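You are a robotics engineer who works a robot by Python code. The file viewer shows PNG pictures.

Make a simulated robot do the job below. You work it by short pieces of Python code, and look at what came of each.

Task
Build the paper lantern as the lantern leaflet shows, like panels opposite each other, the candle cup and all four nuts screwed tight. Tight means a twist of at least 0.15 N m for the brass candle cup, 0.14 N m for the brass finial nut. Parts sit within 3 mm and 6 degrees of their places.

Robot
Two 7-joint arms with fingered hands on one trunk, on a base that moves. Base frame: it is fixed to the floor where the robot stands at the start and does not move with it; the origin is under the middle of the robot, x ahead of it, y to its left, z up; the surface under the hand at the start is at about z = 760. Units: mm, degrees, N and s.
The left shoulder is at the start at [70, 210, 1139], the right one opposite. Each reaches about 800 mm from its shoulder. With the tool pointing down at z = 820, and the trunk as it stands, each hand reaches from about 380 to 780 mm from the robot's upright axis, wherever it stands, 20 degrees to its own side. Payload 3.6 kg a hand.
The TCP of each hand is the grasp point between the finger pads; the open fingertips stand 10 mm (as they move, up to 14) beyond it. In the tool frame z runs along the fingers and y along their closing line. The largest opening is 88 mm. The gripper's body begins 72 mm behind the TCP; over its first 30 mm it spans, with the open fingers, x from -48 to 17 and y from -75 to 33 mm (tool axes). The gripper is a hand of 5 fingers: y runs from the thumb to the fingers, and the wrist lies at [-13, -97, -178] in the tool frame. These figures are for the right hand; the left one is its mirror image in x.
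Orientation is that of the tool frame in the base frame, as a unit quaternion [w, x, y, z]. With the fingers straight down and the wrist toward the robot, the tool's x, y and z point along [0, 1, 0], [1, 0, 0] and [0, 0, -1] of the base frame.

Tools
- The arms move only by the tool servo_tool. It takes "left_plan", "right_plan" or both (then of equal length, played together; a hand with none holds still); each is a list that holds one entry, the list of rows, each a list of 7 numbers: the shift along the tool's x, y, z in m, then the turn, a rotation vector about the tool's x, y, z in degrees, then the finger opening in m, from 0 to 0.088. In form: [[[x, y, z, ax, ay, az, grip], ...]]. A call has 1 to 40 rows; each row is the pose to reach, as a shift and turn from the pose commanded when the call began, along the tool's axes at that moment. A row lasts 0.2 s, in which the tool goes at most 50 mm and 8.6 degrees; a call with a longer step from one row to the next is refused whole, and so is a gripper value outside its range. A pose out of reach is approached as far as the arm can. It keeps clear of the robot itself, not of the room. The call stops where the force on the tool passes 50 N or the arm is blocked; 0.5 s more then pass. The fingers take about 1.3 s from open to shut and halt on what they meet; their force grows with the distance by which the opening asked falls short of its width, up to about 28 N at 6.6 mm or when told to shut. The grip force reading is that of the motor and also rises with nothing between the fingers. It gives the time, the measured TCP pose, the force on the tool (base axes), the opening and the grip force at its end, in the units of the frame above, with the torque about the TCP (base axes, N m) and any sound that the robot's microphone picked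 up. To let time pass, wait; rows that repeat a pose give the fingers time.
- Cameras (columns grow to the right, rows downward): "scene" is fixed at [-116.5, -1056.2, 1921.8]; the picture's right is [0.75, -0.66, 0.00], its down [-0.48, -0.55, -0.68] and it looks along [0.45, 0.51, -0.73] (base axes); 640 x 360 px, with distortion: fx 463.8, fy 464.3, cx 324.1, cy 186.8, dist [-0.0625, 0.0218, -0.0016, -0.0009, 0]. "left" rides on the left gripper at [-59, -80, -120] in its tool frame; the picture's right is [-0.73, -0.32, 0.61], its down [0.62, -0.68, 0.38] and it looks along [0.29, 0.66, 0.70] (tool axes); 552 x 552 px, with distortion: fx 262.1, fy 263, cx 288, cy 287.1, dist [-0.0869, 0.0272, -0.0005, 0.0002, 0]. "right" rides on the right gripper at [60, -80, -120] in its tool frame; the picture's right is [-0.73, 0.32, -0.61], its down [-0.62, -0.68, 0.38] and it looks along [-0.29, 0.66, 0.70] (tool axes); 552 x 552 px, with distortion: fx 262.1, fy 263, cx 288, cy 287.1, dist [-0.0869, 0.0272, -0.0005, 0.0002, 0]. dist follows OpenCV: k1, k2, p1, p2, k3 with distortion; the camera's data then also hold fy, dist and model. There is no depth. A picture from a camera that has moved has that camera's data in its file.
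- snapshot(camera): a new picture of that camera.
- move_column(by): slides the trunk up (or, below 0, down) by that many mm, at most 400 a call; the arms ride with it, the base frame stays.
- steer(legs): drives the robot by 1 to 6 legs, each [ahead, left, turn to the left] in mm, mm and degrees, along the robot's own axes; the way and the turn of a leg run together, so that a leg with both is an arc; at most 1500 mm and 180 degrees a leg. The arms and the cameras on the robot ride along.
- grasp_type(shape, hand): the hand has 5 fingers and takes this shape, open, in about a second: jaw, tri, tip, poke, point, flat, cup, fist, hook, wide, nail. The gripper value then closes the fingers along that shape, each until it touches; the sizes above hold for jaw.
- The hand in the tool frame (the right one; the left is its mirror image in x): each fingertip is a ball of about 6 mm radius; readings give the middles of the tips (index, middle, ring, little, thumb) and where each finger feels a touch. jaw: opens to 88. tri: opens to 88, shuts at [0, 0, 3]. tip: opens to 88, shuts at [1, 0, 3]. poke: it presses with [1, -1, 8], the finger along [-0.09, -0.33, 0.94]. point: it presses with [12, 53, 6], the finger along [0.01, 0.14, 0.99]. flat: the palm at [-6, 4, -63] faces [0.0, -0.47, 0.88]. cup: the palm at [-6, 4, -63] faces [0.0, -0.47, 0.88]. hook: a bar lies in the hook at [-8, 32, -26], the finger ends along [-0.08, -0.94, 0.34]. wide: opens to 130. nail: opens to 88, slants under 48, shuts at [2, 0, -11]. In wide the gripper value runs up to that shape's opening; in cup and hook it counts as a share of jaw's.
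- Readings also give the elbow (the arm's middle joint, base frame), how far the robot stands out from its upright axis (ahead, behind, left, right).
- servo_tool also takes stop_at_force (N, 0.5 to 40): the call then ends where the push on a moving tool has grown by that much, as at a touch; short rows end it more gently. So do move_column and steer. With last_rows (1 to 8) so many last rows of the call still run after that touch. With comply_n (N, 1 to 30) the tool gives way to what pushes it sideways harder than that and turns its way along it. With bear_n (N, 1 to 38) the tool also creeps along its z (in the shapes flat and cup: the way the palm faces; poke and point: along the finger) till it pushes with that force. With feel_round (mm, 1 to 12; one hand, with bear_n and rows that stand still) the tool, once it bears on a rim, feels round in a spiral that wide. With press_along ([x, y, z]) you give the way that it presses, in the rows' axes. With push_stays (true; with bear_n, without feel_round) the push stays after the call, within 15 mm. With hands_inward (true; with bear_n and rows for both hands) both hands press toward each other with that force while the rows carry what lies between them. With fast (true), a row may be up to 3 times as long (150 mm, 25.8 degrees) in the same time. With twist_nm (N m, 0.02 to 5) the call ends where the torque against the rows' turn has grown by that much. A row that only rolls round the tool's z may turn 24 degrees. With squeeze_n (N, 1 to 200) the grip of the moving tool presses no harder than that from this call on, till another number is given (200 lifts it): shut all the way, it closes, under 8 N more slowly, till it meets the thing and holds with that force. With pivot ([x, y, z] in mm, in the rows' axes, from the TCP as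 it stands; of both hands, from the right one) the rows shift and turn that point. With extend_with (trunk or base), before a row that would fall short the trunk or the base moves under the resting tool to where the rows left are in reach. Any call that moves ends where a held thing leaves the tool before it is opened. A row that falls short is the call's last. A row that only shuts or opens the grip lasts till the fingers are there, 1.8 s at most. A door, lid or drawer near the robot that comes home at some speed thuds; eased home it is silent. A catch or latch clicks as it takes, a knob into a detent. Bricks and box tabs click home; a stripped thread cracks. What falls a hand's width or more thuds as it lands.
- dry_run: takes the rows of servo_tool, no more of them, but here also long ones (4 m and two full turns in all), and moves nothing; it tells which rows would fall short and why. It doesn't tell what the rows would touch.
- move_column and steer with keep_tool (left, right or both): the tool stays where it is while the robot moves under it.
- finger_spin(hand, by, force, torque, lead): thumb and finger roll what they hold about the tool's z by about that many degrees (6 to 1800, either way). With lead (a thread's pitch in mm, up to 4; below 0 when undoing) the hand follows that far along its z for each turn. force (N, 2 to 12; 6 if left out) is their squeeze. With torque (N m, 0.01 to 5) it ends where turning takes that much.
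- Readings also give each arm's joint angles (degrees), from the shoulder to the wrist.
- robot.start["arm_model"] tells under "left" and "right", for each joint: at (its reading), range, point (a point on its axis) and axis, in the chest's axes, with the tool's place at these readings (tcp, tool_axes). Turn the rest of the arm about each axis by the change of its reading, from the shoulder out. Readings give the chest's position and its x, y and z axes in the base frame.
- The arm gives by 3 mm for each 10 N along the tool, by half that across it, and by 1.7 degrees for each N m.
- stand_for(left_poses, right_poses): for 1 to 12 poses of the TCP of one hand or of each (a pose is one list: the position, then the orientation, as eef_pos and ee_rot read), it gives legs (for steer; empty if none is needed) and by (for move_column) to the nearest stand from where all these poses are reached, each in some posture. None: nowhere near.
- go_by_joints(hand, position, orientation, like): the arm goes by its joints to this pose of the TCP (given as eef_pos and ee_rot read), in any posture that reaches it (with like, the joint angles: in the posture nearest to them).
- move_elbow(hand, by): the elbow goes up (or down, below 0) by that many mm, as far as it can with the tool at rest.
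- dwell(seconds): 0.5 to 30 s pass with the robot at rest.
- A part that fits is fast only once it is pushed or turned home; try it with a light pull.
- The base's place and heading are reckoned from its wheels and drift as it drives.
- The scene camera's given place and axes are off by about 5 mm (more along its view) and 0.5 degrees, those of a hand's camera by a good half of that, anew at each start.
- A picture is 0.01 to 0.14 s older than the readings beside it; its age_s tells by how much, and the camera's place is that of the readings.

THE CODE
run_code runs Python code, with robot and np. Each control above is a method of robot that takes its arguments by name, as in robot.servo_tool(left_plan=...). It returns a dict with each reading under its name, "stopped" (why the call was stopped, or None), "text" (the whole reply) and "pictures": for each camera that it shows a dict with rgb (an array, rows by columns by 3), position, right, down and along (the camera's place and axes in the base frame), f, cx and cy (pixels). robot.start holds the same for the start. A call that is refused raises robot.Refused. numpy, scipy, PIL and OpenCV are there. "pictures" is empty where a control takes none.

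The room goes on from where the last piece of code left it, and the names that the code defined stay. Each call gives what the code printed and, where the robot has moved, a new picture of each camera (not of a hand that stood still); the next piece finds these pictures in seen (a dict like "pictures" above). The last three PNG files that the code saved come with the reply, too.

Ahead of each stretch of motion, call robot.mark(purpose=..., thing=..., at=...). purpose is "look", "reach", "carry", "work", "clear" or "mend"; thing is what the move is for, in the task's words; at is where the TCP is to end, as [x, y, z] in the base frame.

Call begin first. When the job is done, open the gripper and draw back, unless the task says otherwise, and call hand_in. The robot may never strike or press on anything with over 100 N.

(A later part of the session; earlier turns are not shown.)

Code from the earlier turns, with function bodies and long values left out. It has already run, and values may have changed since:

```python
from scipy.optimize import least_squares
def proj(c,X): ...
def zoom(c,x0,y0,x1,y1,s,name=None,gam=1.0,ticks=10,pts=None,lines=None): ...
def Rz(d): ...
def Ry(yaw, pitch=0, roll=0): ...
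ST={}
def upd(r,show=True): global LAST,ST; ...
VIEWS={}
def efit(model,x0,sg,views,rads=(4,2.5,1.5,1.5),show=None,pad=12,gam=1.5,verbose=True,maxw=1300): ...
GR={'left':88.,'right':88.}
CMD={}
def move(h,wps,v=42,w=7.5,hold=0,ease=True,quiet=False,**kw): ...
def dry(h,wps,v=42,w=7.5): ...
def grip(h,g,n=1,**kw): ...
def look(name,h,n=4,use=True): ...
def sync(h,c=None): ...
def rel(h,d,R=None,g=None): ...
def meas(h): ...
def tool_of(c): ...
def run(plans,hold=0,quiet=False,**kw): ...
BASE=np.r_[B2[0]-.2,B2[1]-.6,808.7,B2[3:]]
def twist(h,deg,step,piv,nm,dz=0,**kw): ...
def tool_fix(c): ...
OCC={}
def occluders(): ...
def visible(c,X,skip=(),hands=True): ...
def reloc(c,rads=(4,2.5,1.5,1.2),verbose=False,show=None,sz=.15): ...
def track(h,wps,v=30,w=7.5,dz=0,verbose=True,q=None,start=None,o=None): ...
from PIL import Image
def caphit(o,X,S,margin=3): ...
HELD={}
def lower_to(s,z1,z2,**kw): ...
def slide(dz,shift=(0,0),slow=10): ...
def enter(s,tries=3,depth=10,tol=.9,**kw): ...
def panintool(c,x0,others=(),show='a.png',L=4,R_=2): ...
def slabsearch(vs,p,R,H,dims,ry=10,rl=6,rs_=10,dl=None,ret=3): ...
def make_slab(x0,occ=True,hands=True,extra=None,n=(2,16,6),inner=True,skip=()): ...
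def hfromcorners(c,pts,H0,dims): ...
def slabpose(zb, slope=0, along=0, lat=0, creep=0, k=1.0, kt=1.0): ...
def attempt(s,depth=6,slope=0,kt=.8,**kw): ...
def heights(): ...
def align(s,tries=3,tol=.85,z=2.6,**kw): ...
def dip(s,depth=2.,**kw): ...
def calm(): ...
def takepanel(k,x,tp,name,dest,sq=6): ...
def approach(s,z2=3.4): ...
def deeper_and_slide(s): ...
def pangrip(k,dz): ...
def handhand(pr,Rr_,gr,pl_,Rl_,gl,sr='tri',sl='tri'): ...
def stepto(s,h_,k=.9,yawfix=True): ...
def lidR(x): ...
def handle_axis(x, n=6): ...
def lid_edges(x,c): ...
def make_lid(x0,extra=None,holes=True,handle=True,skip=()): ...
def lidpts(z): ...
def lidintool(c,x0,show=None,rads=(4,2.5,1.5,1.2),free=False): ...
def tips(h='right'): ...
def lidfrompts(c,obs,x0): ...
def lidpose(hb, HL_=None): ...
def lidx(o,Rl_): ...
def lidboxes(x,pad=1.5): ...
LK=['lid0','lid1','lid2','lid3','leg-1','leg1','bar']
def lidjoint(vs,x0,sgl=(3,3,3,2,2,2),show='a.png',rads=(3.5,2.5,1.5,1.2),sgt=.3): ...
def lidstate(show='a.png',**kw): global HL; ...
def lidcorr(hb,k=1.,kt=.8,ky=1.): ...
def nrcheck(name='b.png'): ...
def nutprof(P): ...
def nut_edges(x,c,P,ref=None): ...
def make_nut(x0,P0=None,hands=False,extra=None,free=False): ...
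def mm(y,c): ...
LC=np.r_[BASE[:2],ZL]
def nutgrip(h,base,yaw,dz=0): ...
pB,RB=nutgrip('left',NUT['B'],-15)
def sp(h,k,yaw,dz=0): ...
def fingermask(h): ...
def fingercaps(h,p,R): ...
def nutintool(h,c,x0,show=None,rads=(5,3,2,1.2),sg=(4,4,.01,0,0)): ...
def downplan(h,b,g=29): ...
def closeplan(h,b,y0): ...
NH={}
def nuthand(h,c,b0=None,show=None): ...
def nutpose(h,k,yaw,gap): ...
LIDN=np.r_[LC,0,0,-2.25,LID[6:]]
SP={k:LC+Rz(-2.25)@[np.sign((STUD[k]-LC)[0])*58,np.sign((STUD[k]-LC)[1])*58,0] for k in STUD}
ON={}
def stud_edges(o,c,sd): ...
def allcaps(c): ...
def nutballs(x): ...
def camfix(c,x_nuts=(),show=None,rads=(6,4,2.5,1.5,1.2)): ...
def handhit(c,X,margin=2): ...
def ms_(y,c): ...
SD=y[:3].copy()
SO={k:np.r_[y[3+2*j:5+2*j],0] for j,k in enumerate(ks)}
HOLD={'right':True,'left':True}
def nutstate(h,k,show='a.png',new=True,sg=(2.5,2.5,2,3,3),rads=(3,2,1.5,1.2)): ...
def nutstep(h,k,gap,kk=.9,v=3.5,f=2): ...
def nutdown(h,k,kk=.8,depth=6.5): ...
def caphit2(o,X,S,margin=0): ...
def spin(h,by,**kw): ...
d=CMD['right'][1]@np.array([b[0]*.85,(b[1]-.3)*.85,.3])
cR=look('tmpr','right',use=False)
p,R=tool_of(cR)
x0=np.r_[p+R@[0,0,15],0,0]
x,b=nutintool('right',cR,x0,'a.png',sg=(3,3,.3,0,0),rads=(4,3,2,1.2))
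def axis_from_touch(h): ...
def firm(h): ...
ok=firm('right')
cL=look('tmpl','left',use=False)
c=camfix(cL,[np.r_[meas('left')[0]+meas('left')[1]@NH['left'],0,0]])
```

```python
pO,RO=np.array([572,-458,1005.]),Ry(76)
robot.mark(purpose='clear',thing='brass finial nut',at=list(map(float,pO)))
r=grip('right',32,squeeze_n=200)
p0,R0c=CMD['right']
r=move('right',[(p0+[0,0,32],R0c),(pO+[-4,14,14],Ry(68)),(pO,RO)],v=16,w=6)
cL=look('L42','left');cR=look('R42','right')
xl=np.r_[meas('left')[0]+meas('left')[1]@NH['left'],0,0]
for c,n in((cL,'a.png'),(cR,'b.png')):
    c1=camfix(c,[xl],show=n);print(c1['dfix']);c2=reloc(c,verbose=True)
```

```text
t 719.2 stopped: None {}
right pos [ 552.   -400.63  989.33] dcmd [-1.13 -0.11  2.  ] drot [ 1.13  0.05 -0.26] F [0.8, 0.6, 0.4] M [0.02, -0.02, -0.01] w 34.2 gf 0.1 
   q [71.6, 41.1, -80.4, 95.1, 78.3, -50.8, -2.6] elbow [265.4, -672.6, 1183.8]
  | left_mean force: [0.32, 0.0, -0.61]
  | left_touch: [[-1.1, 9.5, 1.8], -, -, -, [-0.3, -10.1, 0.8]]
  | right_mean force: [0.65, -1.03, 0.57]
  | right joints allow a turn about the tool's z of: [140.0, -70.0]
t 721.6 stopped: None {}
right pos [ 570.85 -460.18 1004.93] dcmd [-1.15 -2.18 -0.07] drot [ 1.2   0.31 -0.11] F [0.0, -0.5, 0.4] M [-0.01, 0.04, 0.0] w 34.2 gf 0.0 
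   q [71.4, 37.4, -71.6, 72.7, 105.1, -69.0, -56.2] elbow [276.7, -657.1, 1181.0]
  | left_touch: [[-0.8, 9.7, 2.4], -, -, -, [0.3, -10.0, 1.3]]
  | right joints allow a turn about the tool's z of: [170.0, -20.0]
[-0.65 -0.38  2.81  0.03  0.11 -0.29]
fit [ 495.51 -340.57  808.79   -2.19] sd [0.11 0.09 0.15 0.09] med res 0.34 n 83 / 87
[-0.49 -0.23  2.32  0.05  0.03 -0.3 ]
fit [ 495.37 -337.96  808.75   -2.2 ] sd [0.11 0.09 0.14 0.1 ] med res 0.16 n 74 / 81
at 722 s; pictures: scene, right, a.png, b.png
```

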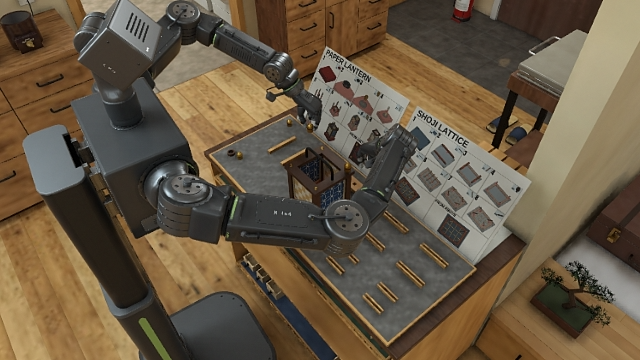

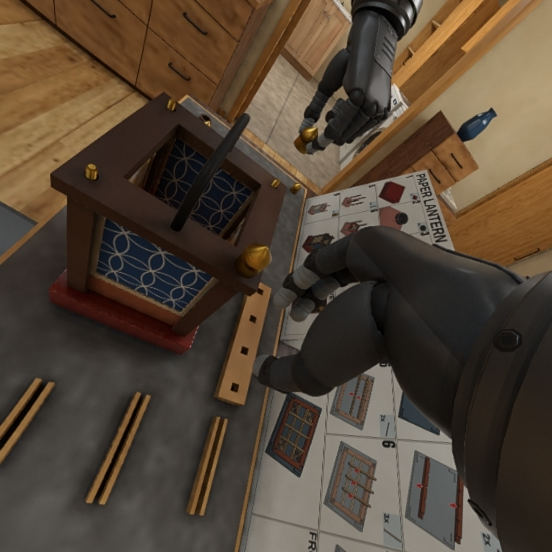

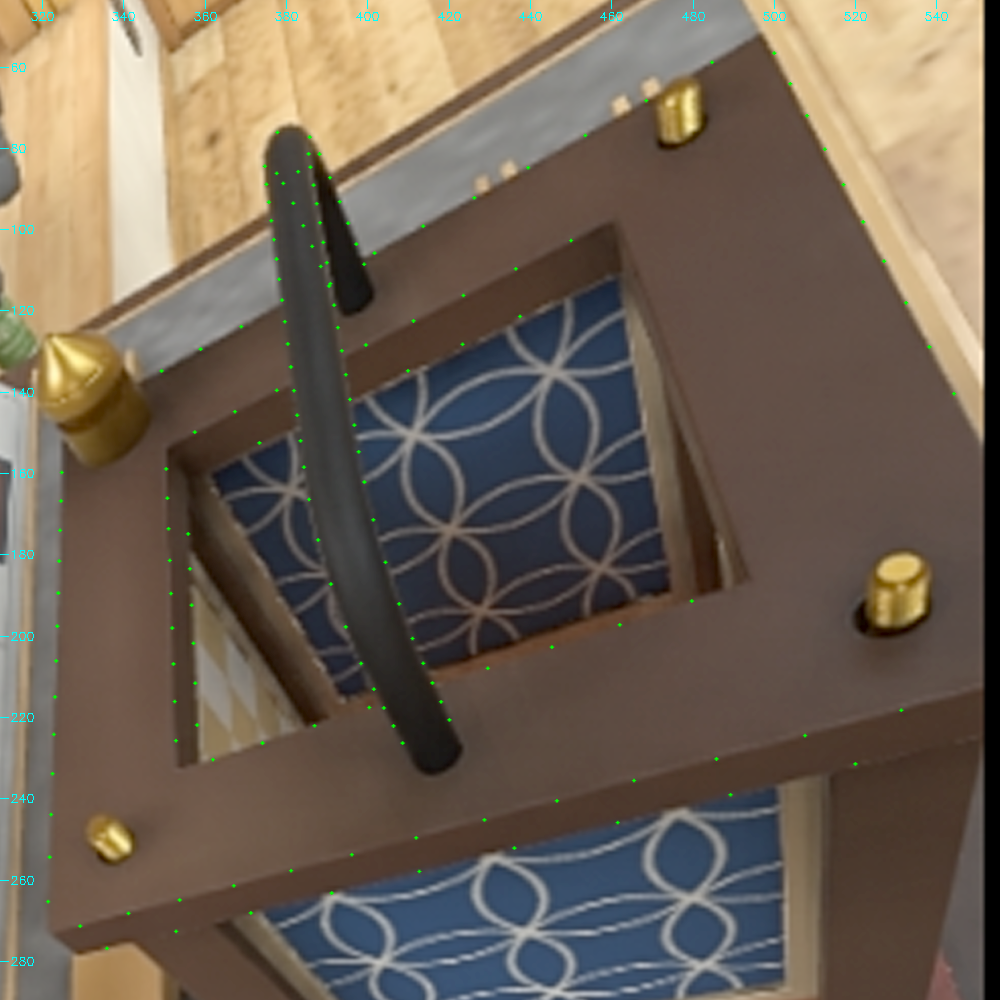

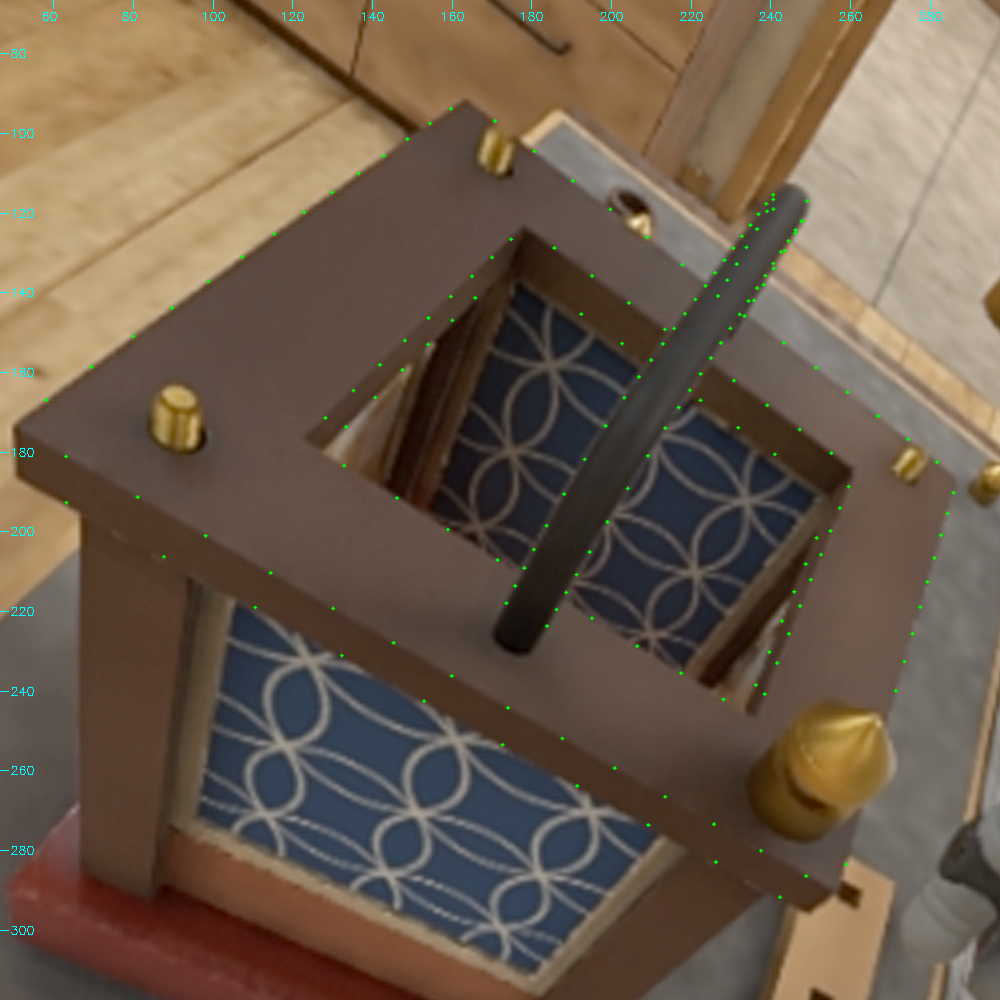

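```python
def lidvsbase(vs,show=None):
    saved={k:OCC[k] for k in LK};X=lidjoint(vs,LIDN,show=show,sgt=.8);OCC.update(saved)
    print('lid vs base',(X[:3]-LC).round(2),'tilt',X[3:5].round(2),'yaw',round(X[5]-BASE[3],2),'tops',X[6:14].round(1),'cam',X[14:].round(1))
lidvsbase([VIEWS['L41'],VIEWS['R41']]);lidvsbase([cL,cR])
def studfit(vs,xs=()):
    ks=[k for k in SP if k not in ON];mk={}
    for c in vs:
        caps=np.vstack([allcaps(c)]+[nutballs(x) for x in xs]+[nutballs(np.r_[SP[k],0,0]) for k in ON]);E=np.vstack([stud_edges(SP[k],c,SD) for k in ks]);u=proj(c,E[:,:3])
        mk[id(c)]=~caphit2(c['position'],E[:,:3],caps,.5)&(u.min(1)>3)&(u.max(1)<548)
    ms_=lambda y,c:np.vstack([stud_edges(SP[k]+np.r_[y[3*j:3*j+2],0],c,SD+[0,y[3*j+2],0]) for j,k in enumerate(ks)])[mk[id(c)]]
    y=efit(ms_,np.zeros(3*len(ks)),[.6,.6,.6]*len(ks),vs,rads=(2,1.5,1.2),verbose=False)
    for j,k in enumerate(ks): SO[k]=np.r_[y[3*j:3*j+2],0]
    print({k:y[3*j:3*j+3].round(2).tolist() for j,k in enumerate(ks)})
vs=[camfix(c,[xl]) for c in(cL,cR)];studfit(vs,[xl])
e=None
p,R=tool_fix(vs[0]);x=np.r_[p+R@NH['left'],0,0];ex=lambda c,X:~caphit(c['position'],X,allcaps(c),.6)
for rd in((4,3),(2,1.2)): m=make_nut(x,extra=ex);x=efit(m,x,(3,3,2,5,5),vs,rads=rd,verbose=False,show='a.png',maxw=1200)
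print(x,R.T@(x[:3]-p),ST['left_gripper_force'],tips('left').tolist())
```

```text
lid vs base [-0.06 -0.15  0.25] tilt [-0.14  0.01] yaw -0.11 tops [ 0.1 -0.  -0.  -0.5  0.3  0.3  0.3  0.4] cam [-1.8 -1.9  0.2  0.2  0.1  0.1  0.1 -1.2  1.2  0.2  0.1  0. ]
lid vs base [0.55 0.33 0.22] tilt [ 0.15 -0.02] yaw -0.34 tops [ 0.3 -0.   0.3 -0.3  0.1  0.  -0.   1.7] cam [-1.2 -0.9  2.4 -0.2  0.1  0.  -1.1 -0.3  1.9  0.   0.1  0. ]
{'NL': [-0.75, -1.09, -0.55], 'NR': [-0.1, -0.67, 0.14], 'FL': [-0.66, -0.02, -0.01]}
[ 567.53 -214.09  989.9     1.6    -0.48] [-0.72 -0.23 15.84] 2.7 [[0.7, 13.8, 4.4], [6.7, -3.4, -45.8], [-2.2, -15.1, 3.1]]
at 722 s; pictures: a.png
```

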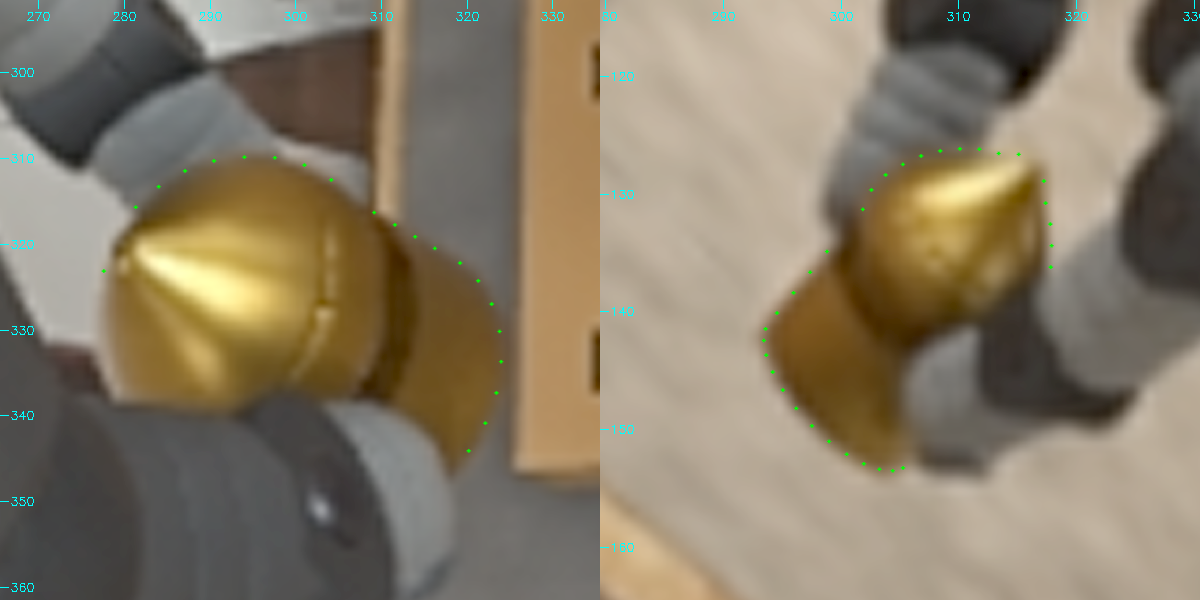

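```python
NH['left']=R.T@(x[:3]-p)
def nutpose(h,k,yaw,gap,df=(0,0,0)):
    R=Ry(yaw);return SP[k]+SO[k]+np.array(df)+[0,0,SD[1]+gap]-R@NH[h],R
pF,RF=nutpose('left','FL',-62,5.5,vs[0]['dfix'][:3]);pF=pF-(meas('left')[0]-CMD['left'][0])*.8
robot.mark(purpose='carry',thing='brass finial nut',at=list(map(float,pF-[0,0,9])))
r=move('left',[(pF+[2,14,7],RF),(pF,RF)],v=16,squeeze_n=6);print(tips('left').tolist())
e=nutstate('left','FL')
```

```text
t 723.2 stopped: None {}
left pos [ 557.61 -284.12 1001.04] dcmd [ 0.47 -1.21 -3.29] drot [ 0.42 -0.26 -0.2 ] F [-0.1, -0.2, 0.2] M [-0.01, -0.01, 0.0] w 12.8 gf 3.5 
   q [99.8, 30.9, -116.8, 97.2, 85.4, -31.5, 15.7] elbow [399.6, 54.0, 1289.4]
  | left_touch: [[-0.5, 10.1, 2.1], -, -, -, [-0.6, -9.4, 1.5]]
  | left joints allow a turn about the tool's z of: [0.0, 0.0]
[[0.7, 13.8, 4.4], [6.7, -3.4, -45.8], [0.4, -14.5, 2.7]]
FL: nut-stud tip [-0.35  0.43  6.61] tilt [ 0.83 -0.91] in tool [-0.6   0.18 16.31] stud shift [-0.04  0.  ] n [21, 31] score 5.46 cam [[0.3, -1.0, 1.9, 0.1, 0.2, -0.4], [-0.5, -0.1, 2.4, 0.0, 0.0, -0.3]]
at 723 s; pictures: scene, left, a.png
```

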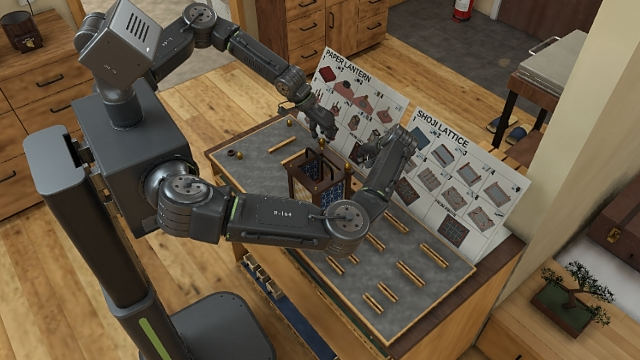

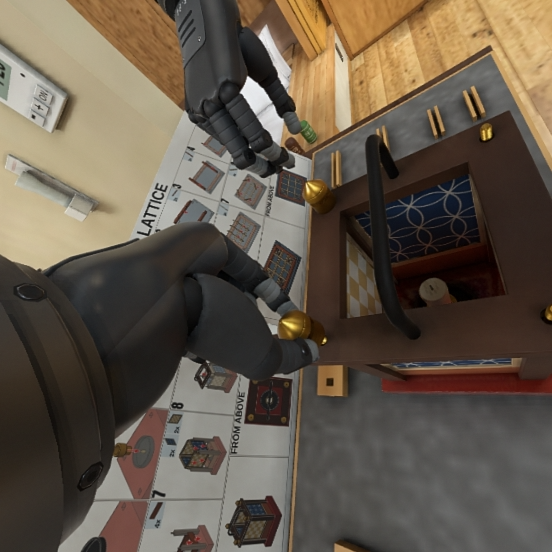

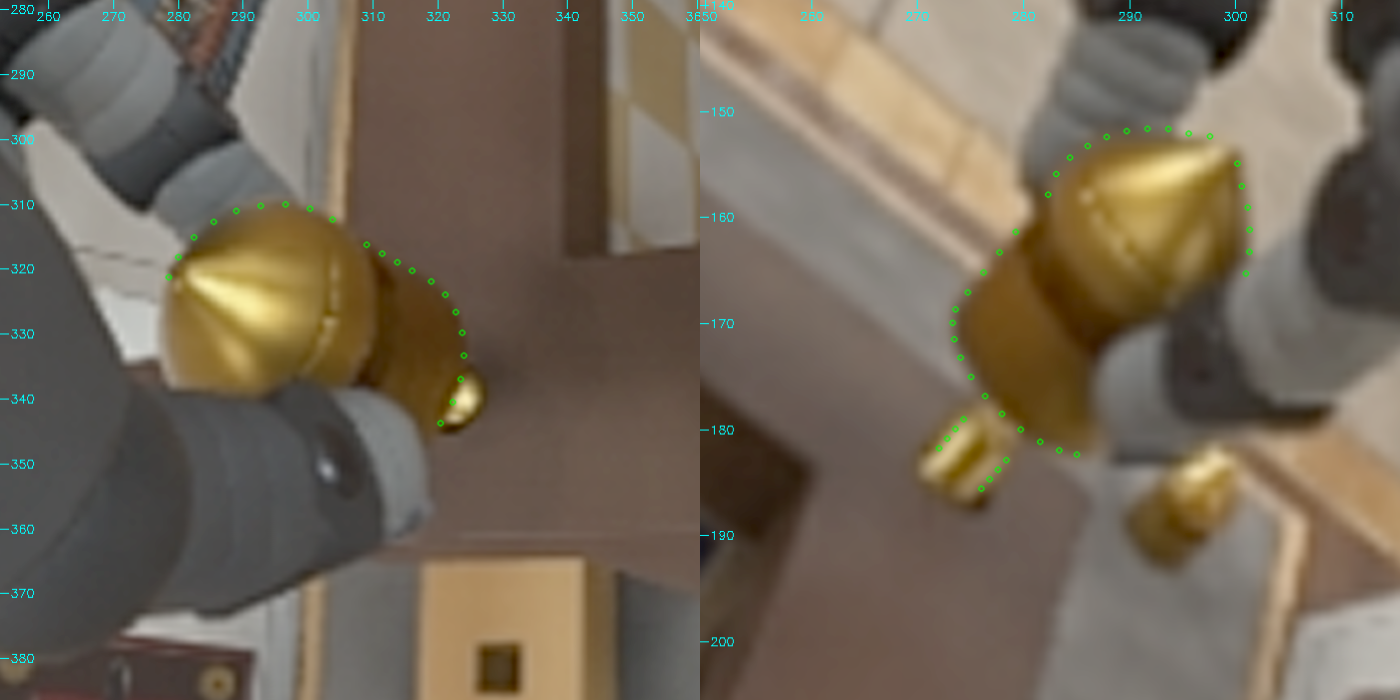

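```python
def nutinsert(h,k):
    r,e=nutstep(h,k,1.3,kk=.8)
    for i in range(2):
        if np.linalg.norm(e[:2])<.6: break
        r,e=nutstep(h,k,max(min(e[2],1.3)-.3,.7),kk=.85,v=2)
    if np.linalg.norm(e[:2])<.9:
        r,e=nutdown(h,k,kk=.9,depth=5.5)
    return e
e=nutinsert('left','FL')
```

```text
t 724.0 None F  [[0.7, 13.8, 4.4], [0.4, -14.5, 2.7]] [ 0.4 -0.5 -2.2]
FL: nut-stud tip [-0.53 -0.31  0.6 ] tilt [1.05 0.45] in tool [-0.69 -0.05 16.44] stud shift [0. 0.] n [21, 32] score 4.90 cam [[-0.4, -1.6, 2.7, 0.0, 0.3, -0.2], [-0.5, -0.2, 2.4, 0.0, 0.0, -0.3]]
t 724.6 None F  [[0.7, 13.8, 4.4], [0.4, -14.5, 2.7]] [ 0.3 -0.7 -2.4]
FL: nut-stud tip [-0.12 -0.33  0.55] tilt [ 0.83 -0.18] in tool [-0.64  0.12 16.45] stud shift [0. 0.] n [21, 32] score 4.81 cam [[-0.2, -1.5, 2.8, 0.0, 0.3, -0.3], [-0.6, -0.1, 2.3, 0.1, 0.0, -0.3]]
t 726.0 stopped: None {}
left pos [ 556.32 -284.02  991.54] dcmd [-1.66 -1.34 -1.54] drot [ 0.45 -0.37 -0.09] F [0.3, -0.6, 0.9] M [-0.04, -0.03, 0.0] w 12.4 gf 3.1 
   q [98.6, 30.8, -117.2, 97.0, 83.6, -30.6, 16.7] elbow [398.9, 49.0, 1282.5]
  | left_touch: [[-0.7, 10.6, 3.0], -, -, -, [1.1, -10.0, 1.0]]
  | left joints allow a turn about the tool's z of: [0.0, 0.0]
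[[0.7, 13.8, 4.4], [0.4, -14.5, 2.7]]
FL: nut-stud tip [-0.49  0.63 -4.25] tilt [1.37 1.39] in tool [-0.16  0.3  16.79] stud shift [0. 0.] n [20, 31] score 4.38 cam [[-0.5, -1.7, 1.8, 0.0, 0.1, 0.1], [-0.9, -0.5, 2.4, 0.0, 0.1, 0.1]]
at 726 s; pictures: scene, left, a.png
```

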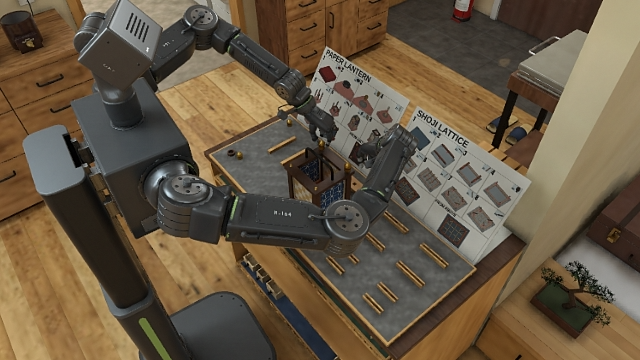

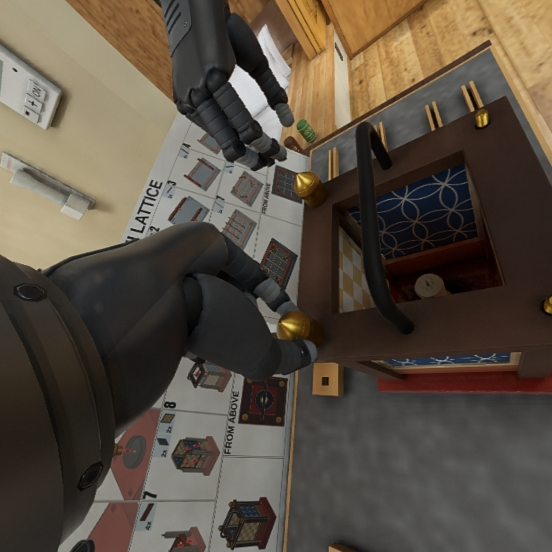

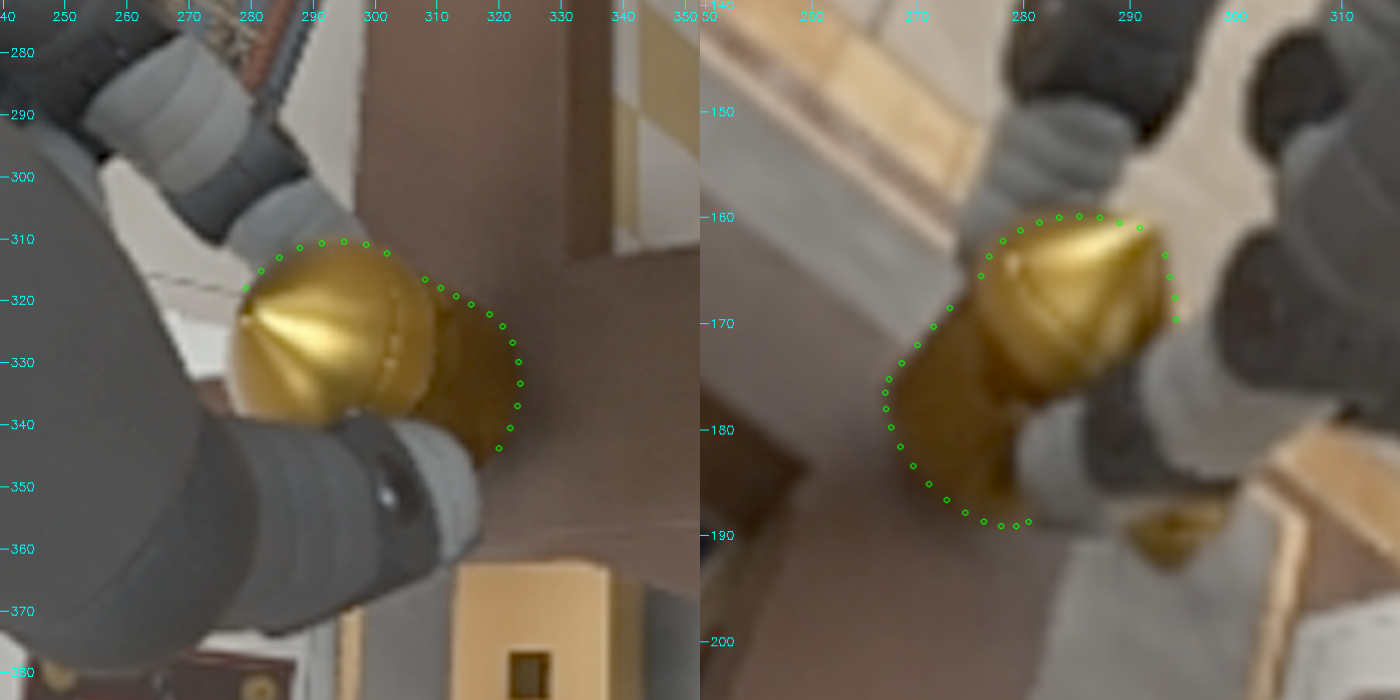

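```python
robot.mark(purpose='work',thing='brass finial nut',at=list(map(float,meas('left')[0]-[0,0,4])))
r=spin('left',1100,force=6,torque=0.04);print(r['text'].split('chest axes')[1])
e=nutstate('left','FL')
```

```text
['fingers rolled: 1055.0', 'strokes: 28', 'stopped: the twist at the wrist rose to the torque asked for']
t 781.4 stopped: the twist at the wrist rose to the torque asked for {}
left pos [ 556.71 -283.52  988.34] dcmd [-1.27 -0.84 -1.54] drot [ 0.56 -0.34 -0.09] F [-0.5, 0.8, -0.4] M [0.01, -0.01, -0.01] w 16.4 gf 0.0 
   q [98.2, 30.7, -117.3, 96.7, 83.2, -30.4, 16.7] elbow [400.5, 51.7, 1281.6]
  | fingers rolled: 1055.0
  | strokes: 28
  | stopped: the twist at the wrist rose to the torque asked for
[[-7.5, 16.3, 3.4], [8.1, -16.6, 3.4]]
: [[0.9906, -0.1366, -0.0035], [0.1366, 0.9906, 0.0004], [0.0034, -0.0008, 1.0]]
fingers rolled: 1055.0
strokes: 28
stopped: the twist at the wrist rose to the torque asked for
FL: nut-stud tip [-0.41  0.11 -7.59] tilt [ 0.72 -0.44] in tool [-0.32  1.01 16.34] stud shift [0. 0.] n [21, 31] score 4.59 cam [[-0.2, -1.7, 2.0, 0.2, 0.3, -0.2], [-0.7, -0.2, 2.3, 0.0, 0.1, -0.2]]
at 782 s; pictures: scene, left, a.png
```

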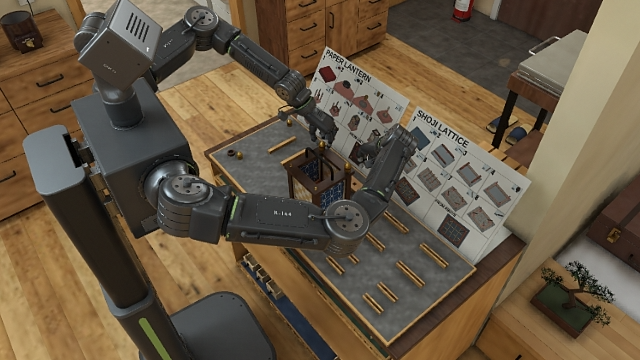

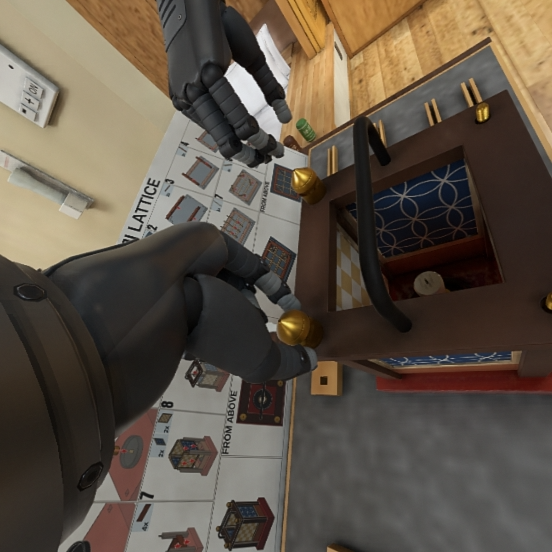

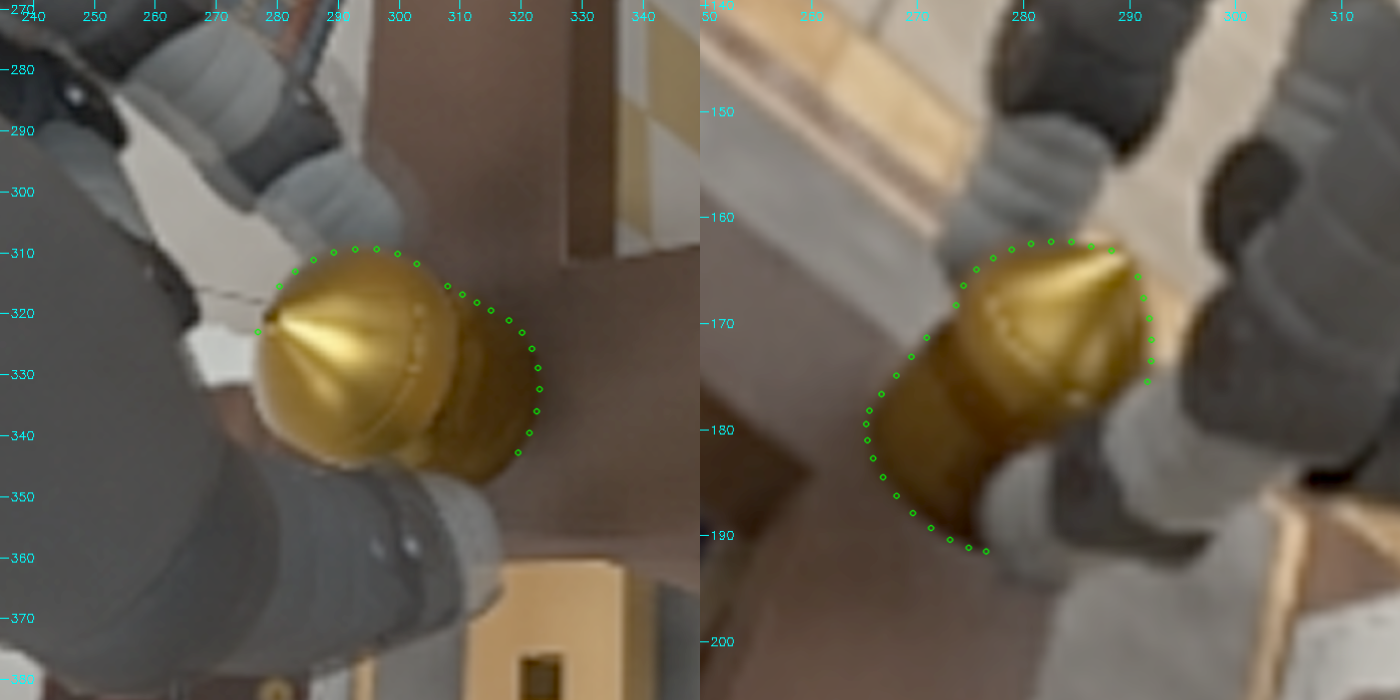

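```python
ON['FL']=True;HOLD['left']=False
p0,R0c=CMD['left']
rr=dry('left',[(p0,Rz(-45)@R0c)],w=5)
print(handhand(*CMD['right'],32,p0,Rz(-45)@R0c,88))
print(track('left',[(p0,Rz(-45)@R0c)],verbose=False))
for k in('NL','NR'):
    for y0,y1 in((-15,-45),(-100,-135)):
        print(k,y0,track('left',[(pB+[0,0,150],RB),sp('left',k,y0,70),sp('left',k,y0),sp('left',k,y1)],verbose=False),handhand(*CMD['right'],32,*sp('left',k,y0),88),handhand(*CMD['right'],32,*sp('left',k,y1),28))
```

```text
11 every row is in reach
left fingertips at the last pose, as now bent (base frame): [[547.0, -301.0, 983.0], [562.0, -284.0, 1027.0], [575.0, -287.0, 1034.0], [586.0, -288.0, 1040.0], [560.0, -268.0, 985.0]]
(np.float64(70.9), 'f0', 'f1')
(np.float64(0.0), np.float64(15.7), array([ 77,  26, -84,  73, 110, -65, -60]))
NL -15 (np.float64(0.0), np.float64(3.6), array([  81,   38, -100,  126,   42,  -61,   63])) (np.float64(130.1), 'f0', 'f0') (np.float64(137.9), 'f0', 'f0')
NL -100 (np.float64(0.0), np.float64(11.2), array([ 80,  30, -94,  94, 116, -67, -72])) (np.float64(132.7), 'f0', 'f3') (np.float64(136.9), 'f0', 'f3')
NR -15 (np.float64(0.0), np.float64(4.6), array([  87,   14, -104,  110,   45,  -62,   73])) (np.float64(71.5), 'f0', 'f1') (np.float64(83.3), 'f0', 'palm')
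NR -100 (np.float64(0.0), np.float64(9.8), array([ 79,  10, -91,  77, 114, -67, -68])) (np.float64(81.4), 'palm', 'palm') (np.float64(72.1), 'palm', 'flange')
at 782 s; pictures: scene
```

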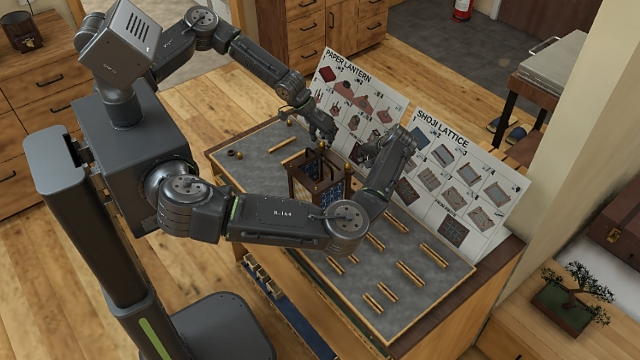

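```python
def totri(h):
    upd(robot.grasp_type(shape='tri',hand=h),False);GR[h]=88
    b=NH[h];s=1 if h=='right' else -1;d=CMD[h][1]@((b-[.4*s,0,15])*.8)
    r=run({h:[rel(h,d*.5,g=55),rel(h,d,g=26),rel(h,d,g=26)]})
totri('left')
ok=firm('left')
if ok:
    a=axis_from_touch('left');a=np.zeros(2) if a is None else a*.7
    r=twist('left',42,2,[a[0],a[1],0],0.19)
    cR=look('tmpr','right',use=False);print(camfix(cR)['dfix'])
```

```text
t 784.6 stopped: None {}
left pos [ 557.41 -283.41  986.94] dcmd [-1.   -0.05 -1.87] drot [ 0.56 -0.34 -0.09] F [-0.6, -0.4, -0.2] M [0.03, 0.04, 0.01] w 25.5 gf 0.1 
   q [97.9, 30.4, -117.2, 96.2, 83.4, -30.3, 16.4] elbow [399.2, 49.1, 1283.1]
  | left joints allow a turn about the tool's z of: [0.0, 0.0]
t 785.9 stopped: None {}
left pos [ 557.21 -283.41  987.24] dcmd [-1.2  -0.05 -1.57] drot [ 0.45 -0.37 -0.09] F [0.2, 0.0, 0.6] M [-0.02, 0.0, -0.03] w 9.2 gf 5.8 
   q [97.9, 30.4, -117.2, 96.2, 83.4, -30.3, 16.4] elbow [401.7, 47.4, 1281.7]
  | left_mean force: [0.17, -0.52, 0.22]
  | left_touch: [[-5.1, 8.3, 3.7], [5.0, 6.9, 3.4], -, -, [0.5, -10.0, 2.8]]
  | right_mean force: [0.1, -0.04, -0.01]
  | left joints allow a turn about the tool's z of: [0.0, 0.0]
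axis [-1.47 -0.62] [0.2 0.  0.6]
t 787.0 stopped: None {}
left pos [ 557.81 -283.41  987.04] dcmd [-0.6  -0.05 -1.77] drot [ 0.45 -0.37 -0.09] F [-0.8, -0.2, 1.2] M [-0.03, -0.04, 0.0] w 8.6 gf 16.9 
   q [97.8, 30.4, -117.2, 96.1, 83.5, -30.3, 16.2] elbow [402.8, 48.4, 1282.8]
  | left_mean force: [0.16, 0.06, 0.69]
  | left_touch: [[-5.5, 9.2, 3.8], [4.4, 6.4, 5.2], -, -, [-0.3, -9.9, 1.4]]
  | right_mean force: [-0.03, 0.0, -0.15]
  | left joints allow a turn about the tool's z of: [0.0, 0.0]
axis [-2.96 -0.37] [0.16, 0.06, 0.69] [-0.03, -0.04, 0.0]
t 793.9 stopped: None {}
left pos [ 558.42 -285.31  987.74] dcmd [ 0.01 -0.45 -1.07] drot [ 0.16 -0.6  -0.11] F [5.4, -0.5, 2.7] M [-0.08, -0.09, 0.02] w 6.3 gf 19.5 
   q [83.2, 27.1, -96.7, 76.0, 117.7, -55.8, -59.6] elbow [406.4, 31.1, 1226.0]
  | left_touch: [[-10.0, 7.3, 4.1], [3.6, 5.8, 7.3], -, -, [-1.5, -8.7, 0.6]]
  | left joints allow a turn about the tool's z of: [30.0, -30.0]
turned 42.1
[-2.06 -0.33  2.45  0.02 -0.29  0.11]
at 794 s; pictures: scene, left
```

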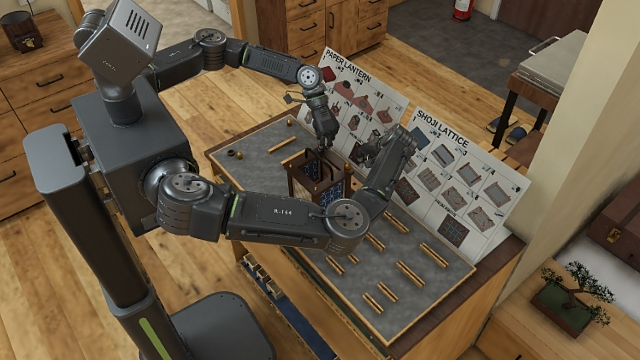

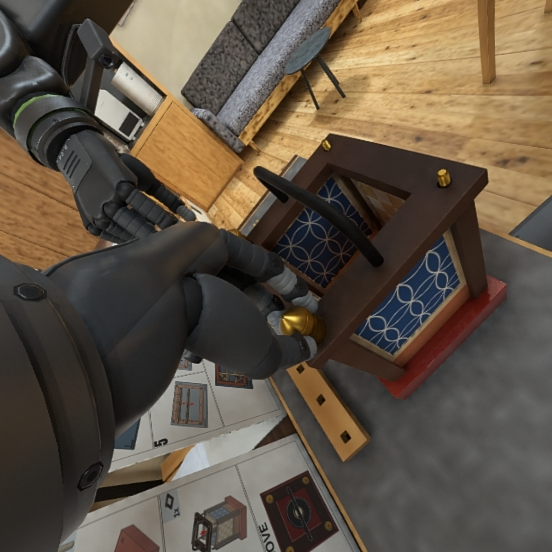

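```python
p1,R1=CMD['left']
r=grip('left',30,squeeze_n=200)
pT=p0+[0,0,-.3];RT=Ry(-58)
r=move('left',[(pT,RT,60)],w=7.5,v=5,ease=False)
upd(robot.grasp_type(shape='tip',hand='left'),False);GR['left']=88
HOLD['left']=True;NH['left']=np.array([-.3,.5,16.]);ON.pop('FL')
e=nutstate('left','FL')
```

```text
t 796.5 stopped: None {}
left pos [ 557.42 -284.31  987.64] dcmd [-0.99  0.55 -1.17] drot [ 0.16 -0.6  -0.11] F [0.7, 0.7, -0.2] M [0.0, -0.01, 0.02] w 30.7 gf 0.0 
   q [83.1, 27.1, -96.6, 75.8, 117.8, -56.0, -59.7] elbow [406.4, 31.1, 1226.0]
  | left_mean force: [1.03, -0.14, -0.06]
  | right_mean force: [-0.07, 0.02, -0.19]
  | left joints allow a turn about the tool's z of: [30.0, -30.0]
t 798.5 stopped: None {}
left pos [ 557.41 -281.71  987.74] dcmd [-0.57  0.96 -1.84] drot [ 0.4  -0.13 -0.42] F [0.6, 0.8, 0.2] M [0.03, -0.03, 0.02] w 59.5 gf 0.0 
   q [98.4, 30.7, -117.2, 97.9, 77.6, -31.5, 25.3] elbow [399.6, 52.7, 1281.0]
  | left joints allow a turn about the tool's z of: [0.0, -130.0]
FL: nut-stud tip [-0.44 -0.15 -7.66] tilt [-0.23 -0.49] in tool [-1.03  1.13 16.31] stud shift [0. 0.] n [28, 41] score 4.99 cam [[-2.4, -1.7, 0.8, 0.1, 0.2, -0.0], [-0.8, -0.2, 2.2, 0.0, 0.1, -0.1]]
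at 801 s; pictures: scene, left, a.png
```

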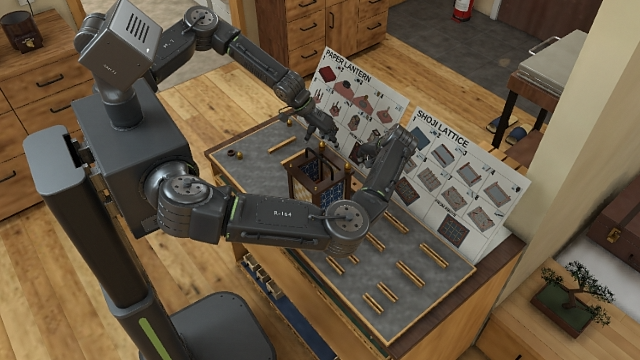

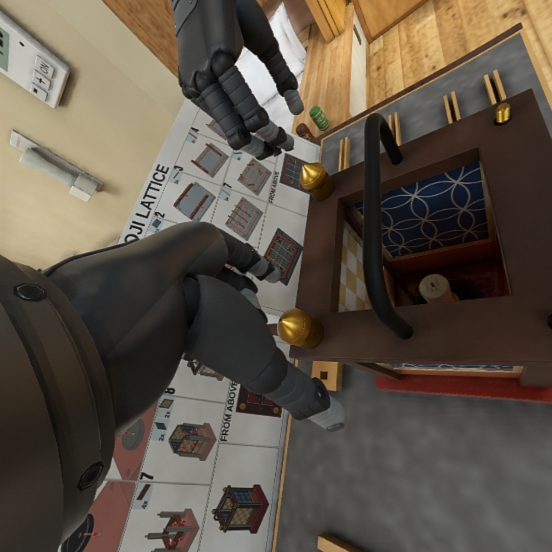

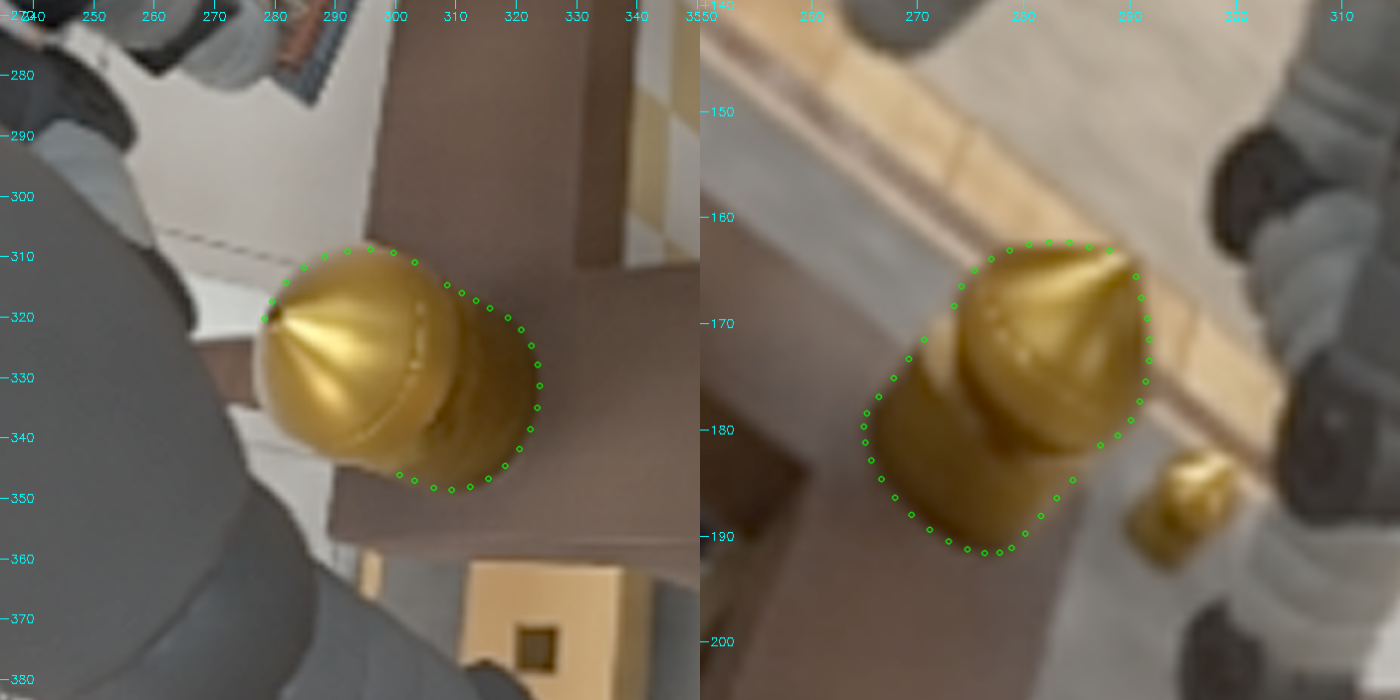

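```python
def nutheight(k,vs):
    x=np.r_[SP[k],0,0];ex=lambda c,X:~caphit2(c['position'],X,np.vstack([allcaps(c)]+[nutballs(np.r_[SP[j],0,0]) for j in ON if j!=k]),.6)&visible(c,X,skip=[j for j in occluders() if j not in('bar','leg1','leg-1')],hands=False)
    for rd in((3,2),(1.5,1.2)): m=make_nut(x,extra=ex);x=efit(m,x,(2,2,2,.5,.5),vs,rads=rd,verbose=False)
    return np.r_[x[:3]-SP[k],x[3:]].round(2)
print('FR',nutheight('FR',HELD['vs']),'FL',nutheight('FL',HELD['vs']))
d=CMD['left'][1]@((NH['left']-[-.2,-.4,15])*.8)
r=run({'left':[rel('left',d*.5,g=55),rel('left',d,g=26)]},quiet=True)
r=spin('left',400,force=8,torque=0.065)
e=nutstate('left','FL');print('FR',nutheight('FR',HELD['vs']),'FL',nutheight('FL',HELD['vs']))
```

```text
FR [-0.28 -0.07  0.17  0.22 -0.56] FL [-1.21 -0.1   0.47  0.01  0.05]
['fingers rolled: 27.0', 'strokes: 1', 'stopped: the twist at the wrist rose to the torque asked for']
t 811.0 stopped: the twist at the wrist rose to the torque asked for {}
left pos [ 556.71 -282.52  985.24] dcmd [-1.35  1.56 -3.49] drot [ 0.29 -0.16 -0.42] F [0.8, 0.2, 0.3] M [0.01, -0.01, -0.01] w 21.0 gf 0.1 
   q [98.1, 30.4, -117.2, 97.7, 77.4, -31.4, 25.5] elbow [400.4, 50.9, 1280.5]
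  | left_mean force: [0.46, -0.28, 0.13]
  | right_mean force: [0.02, 0.09, -0.05]
  | fingers rolled: 27.0
  | strokes: 1
  | stopped: the twist at the wrist rose to the torque asked for
[[-3.9, 16.0, 4.8], [3.8, -16.9, 1.9]]
FL: nut-stud tip [-0.32 -0.46 -7.77] tilt [-1.23 -0.43] in tool [ 0.06  0.5  15.24] stud shift [0. 0.] n [20, 32] score 4.71 cam [[-1.5, -1.4, 1.0, 0.1, 0.3, -0.1], [-0.6, -0.2, 2.2, 0.0, 0.1, -0.1]]
FR [-0.37 -0.1   0.33  0.04 -0.21] FL [-1.06 -0.38  0.38 -0.56 -0.15]
at 811 s; pictures: scene, left, a.png
```

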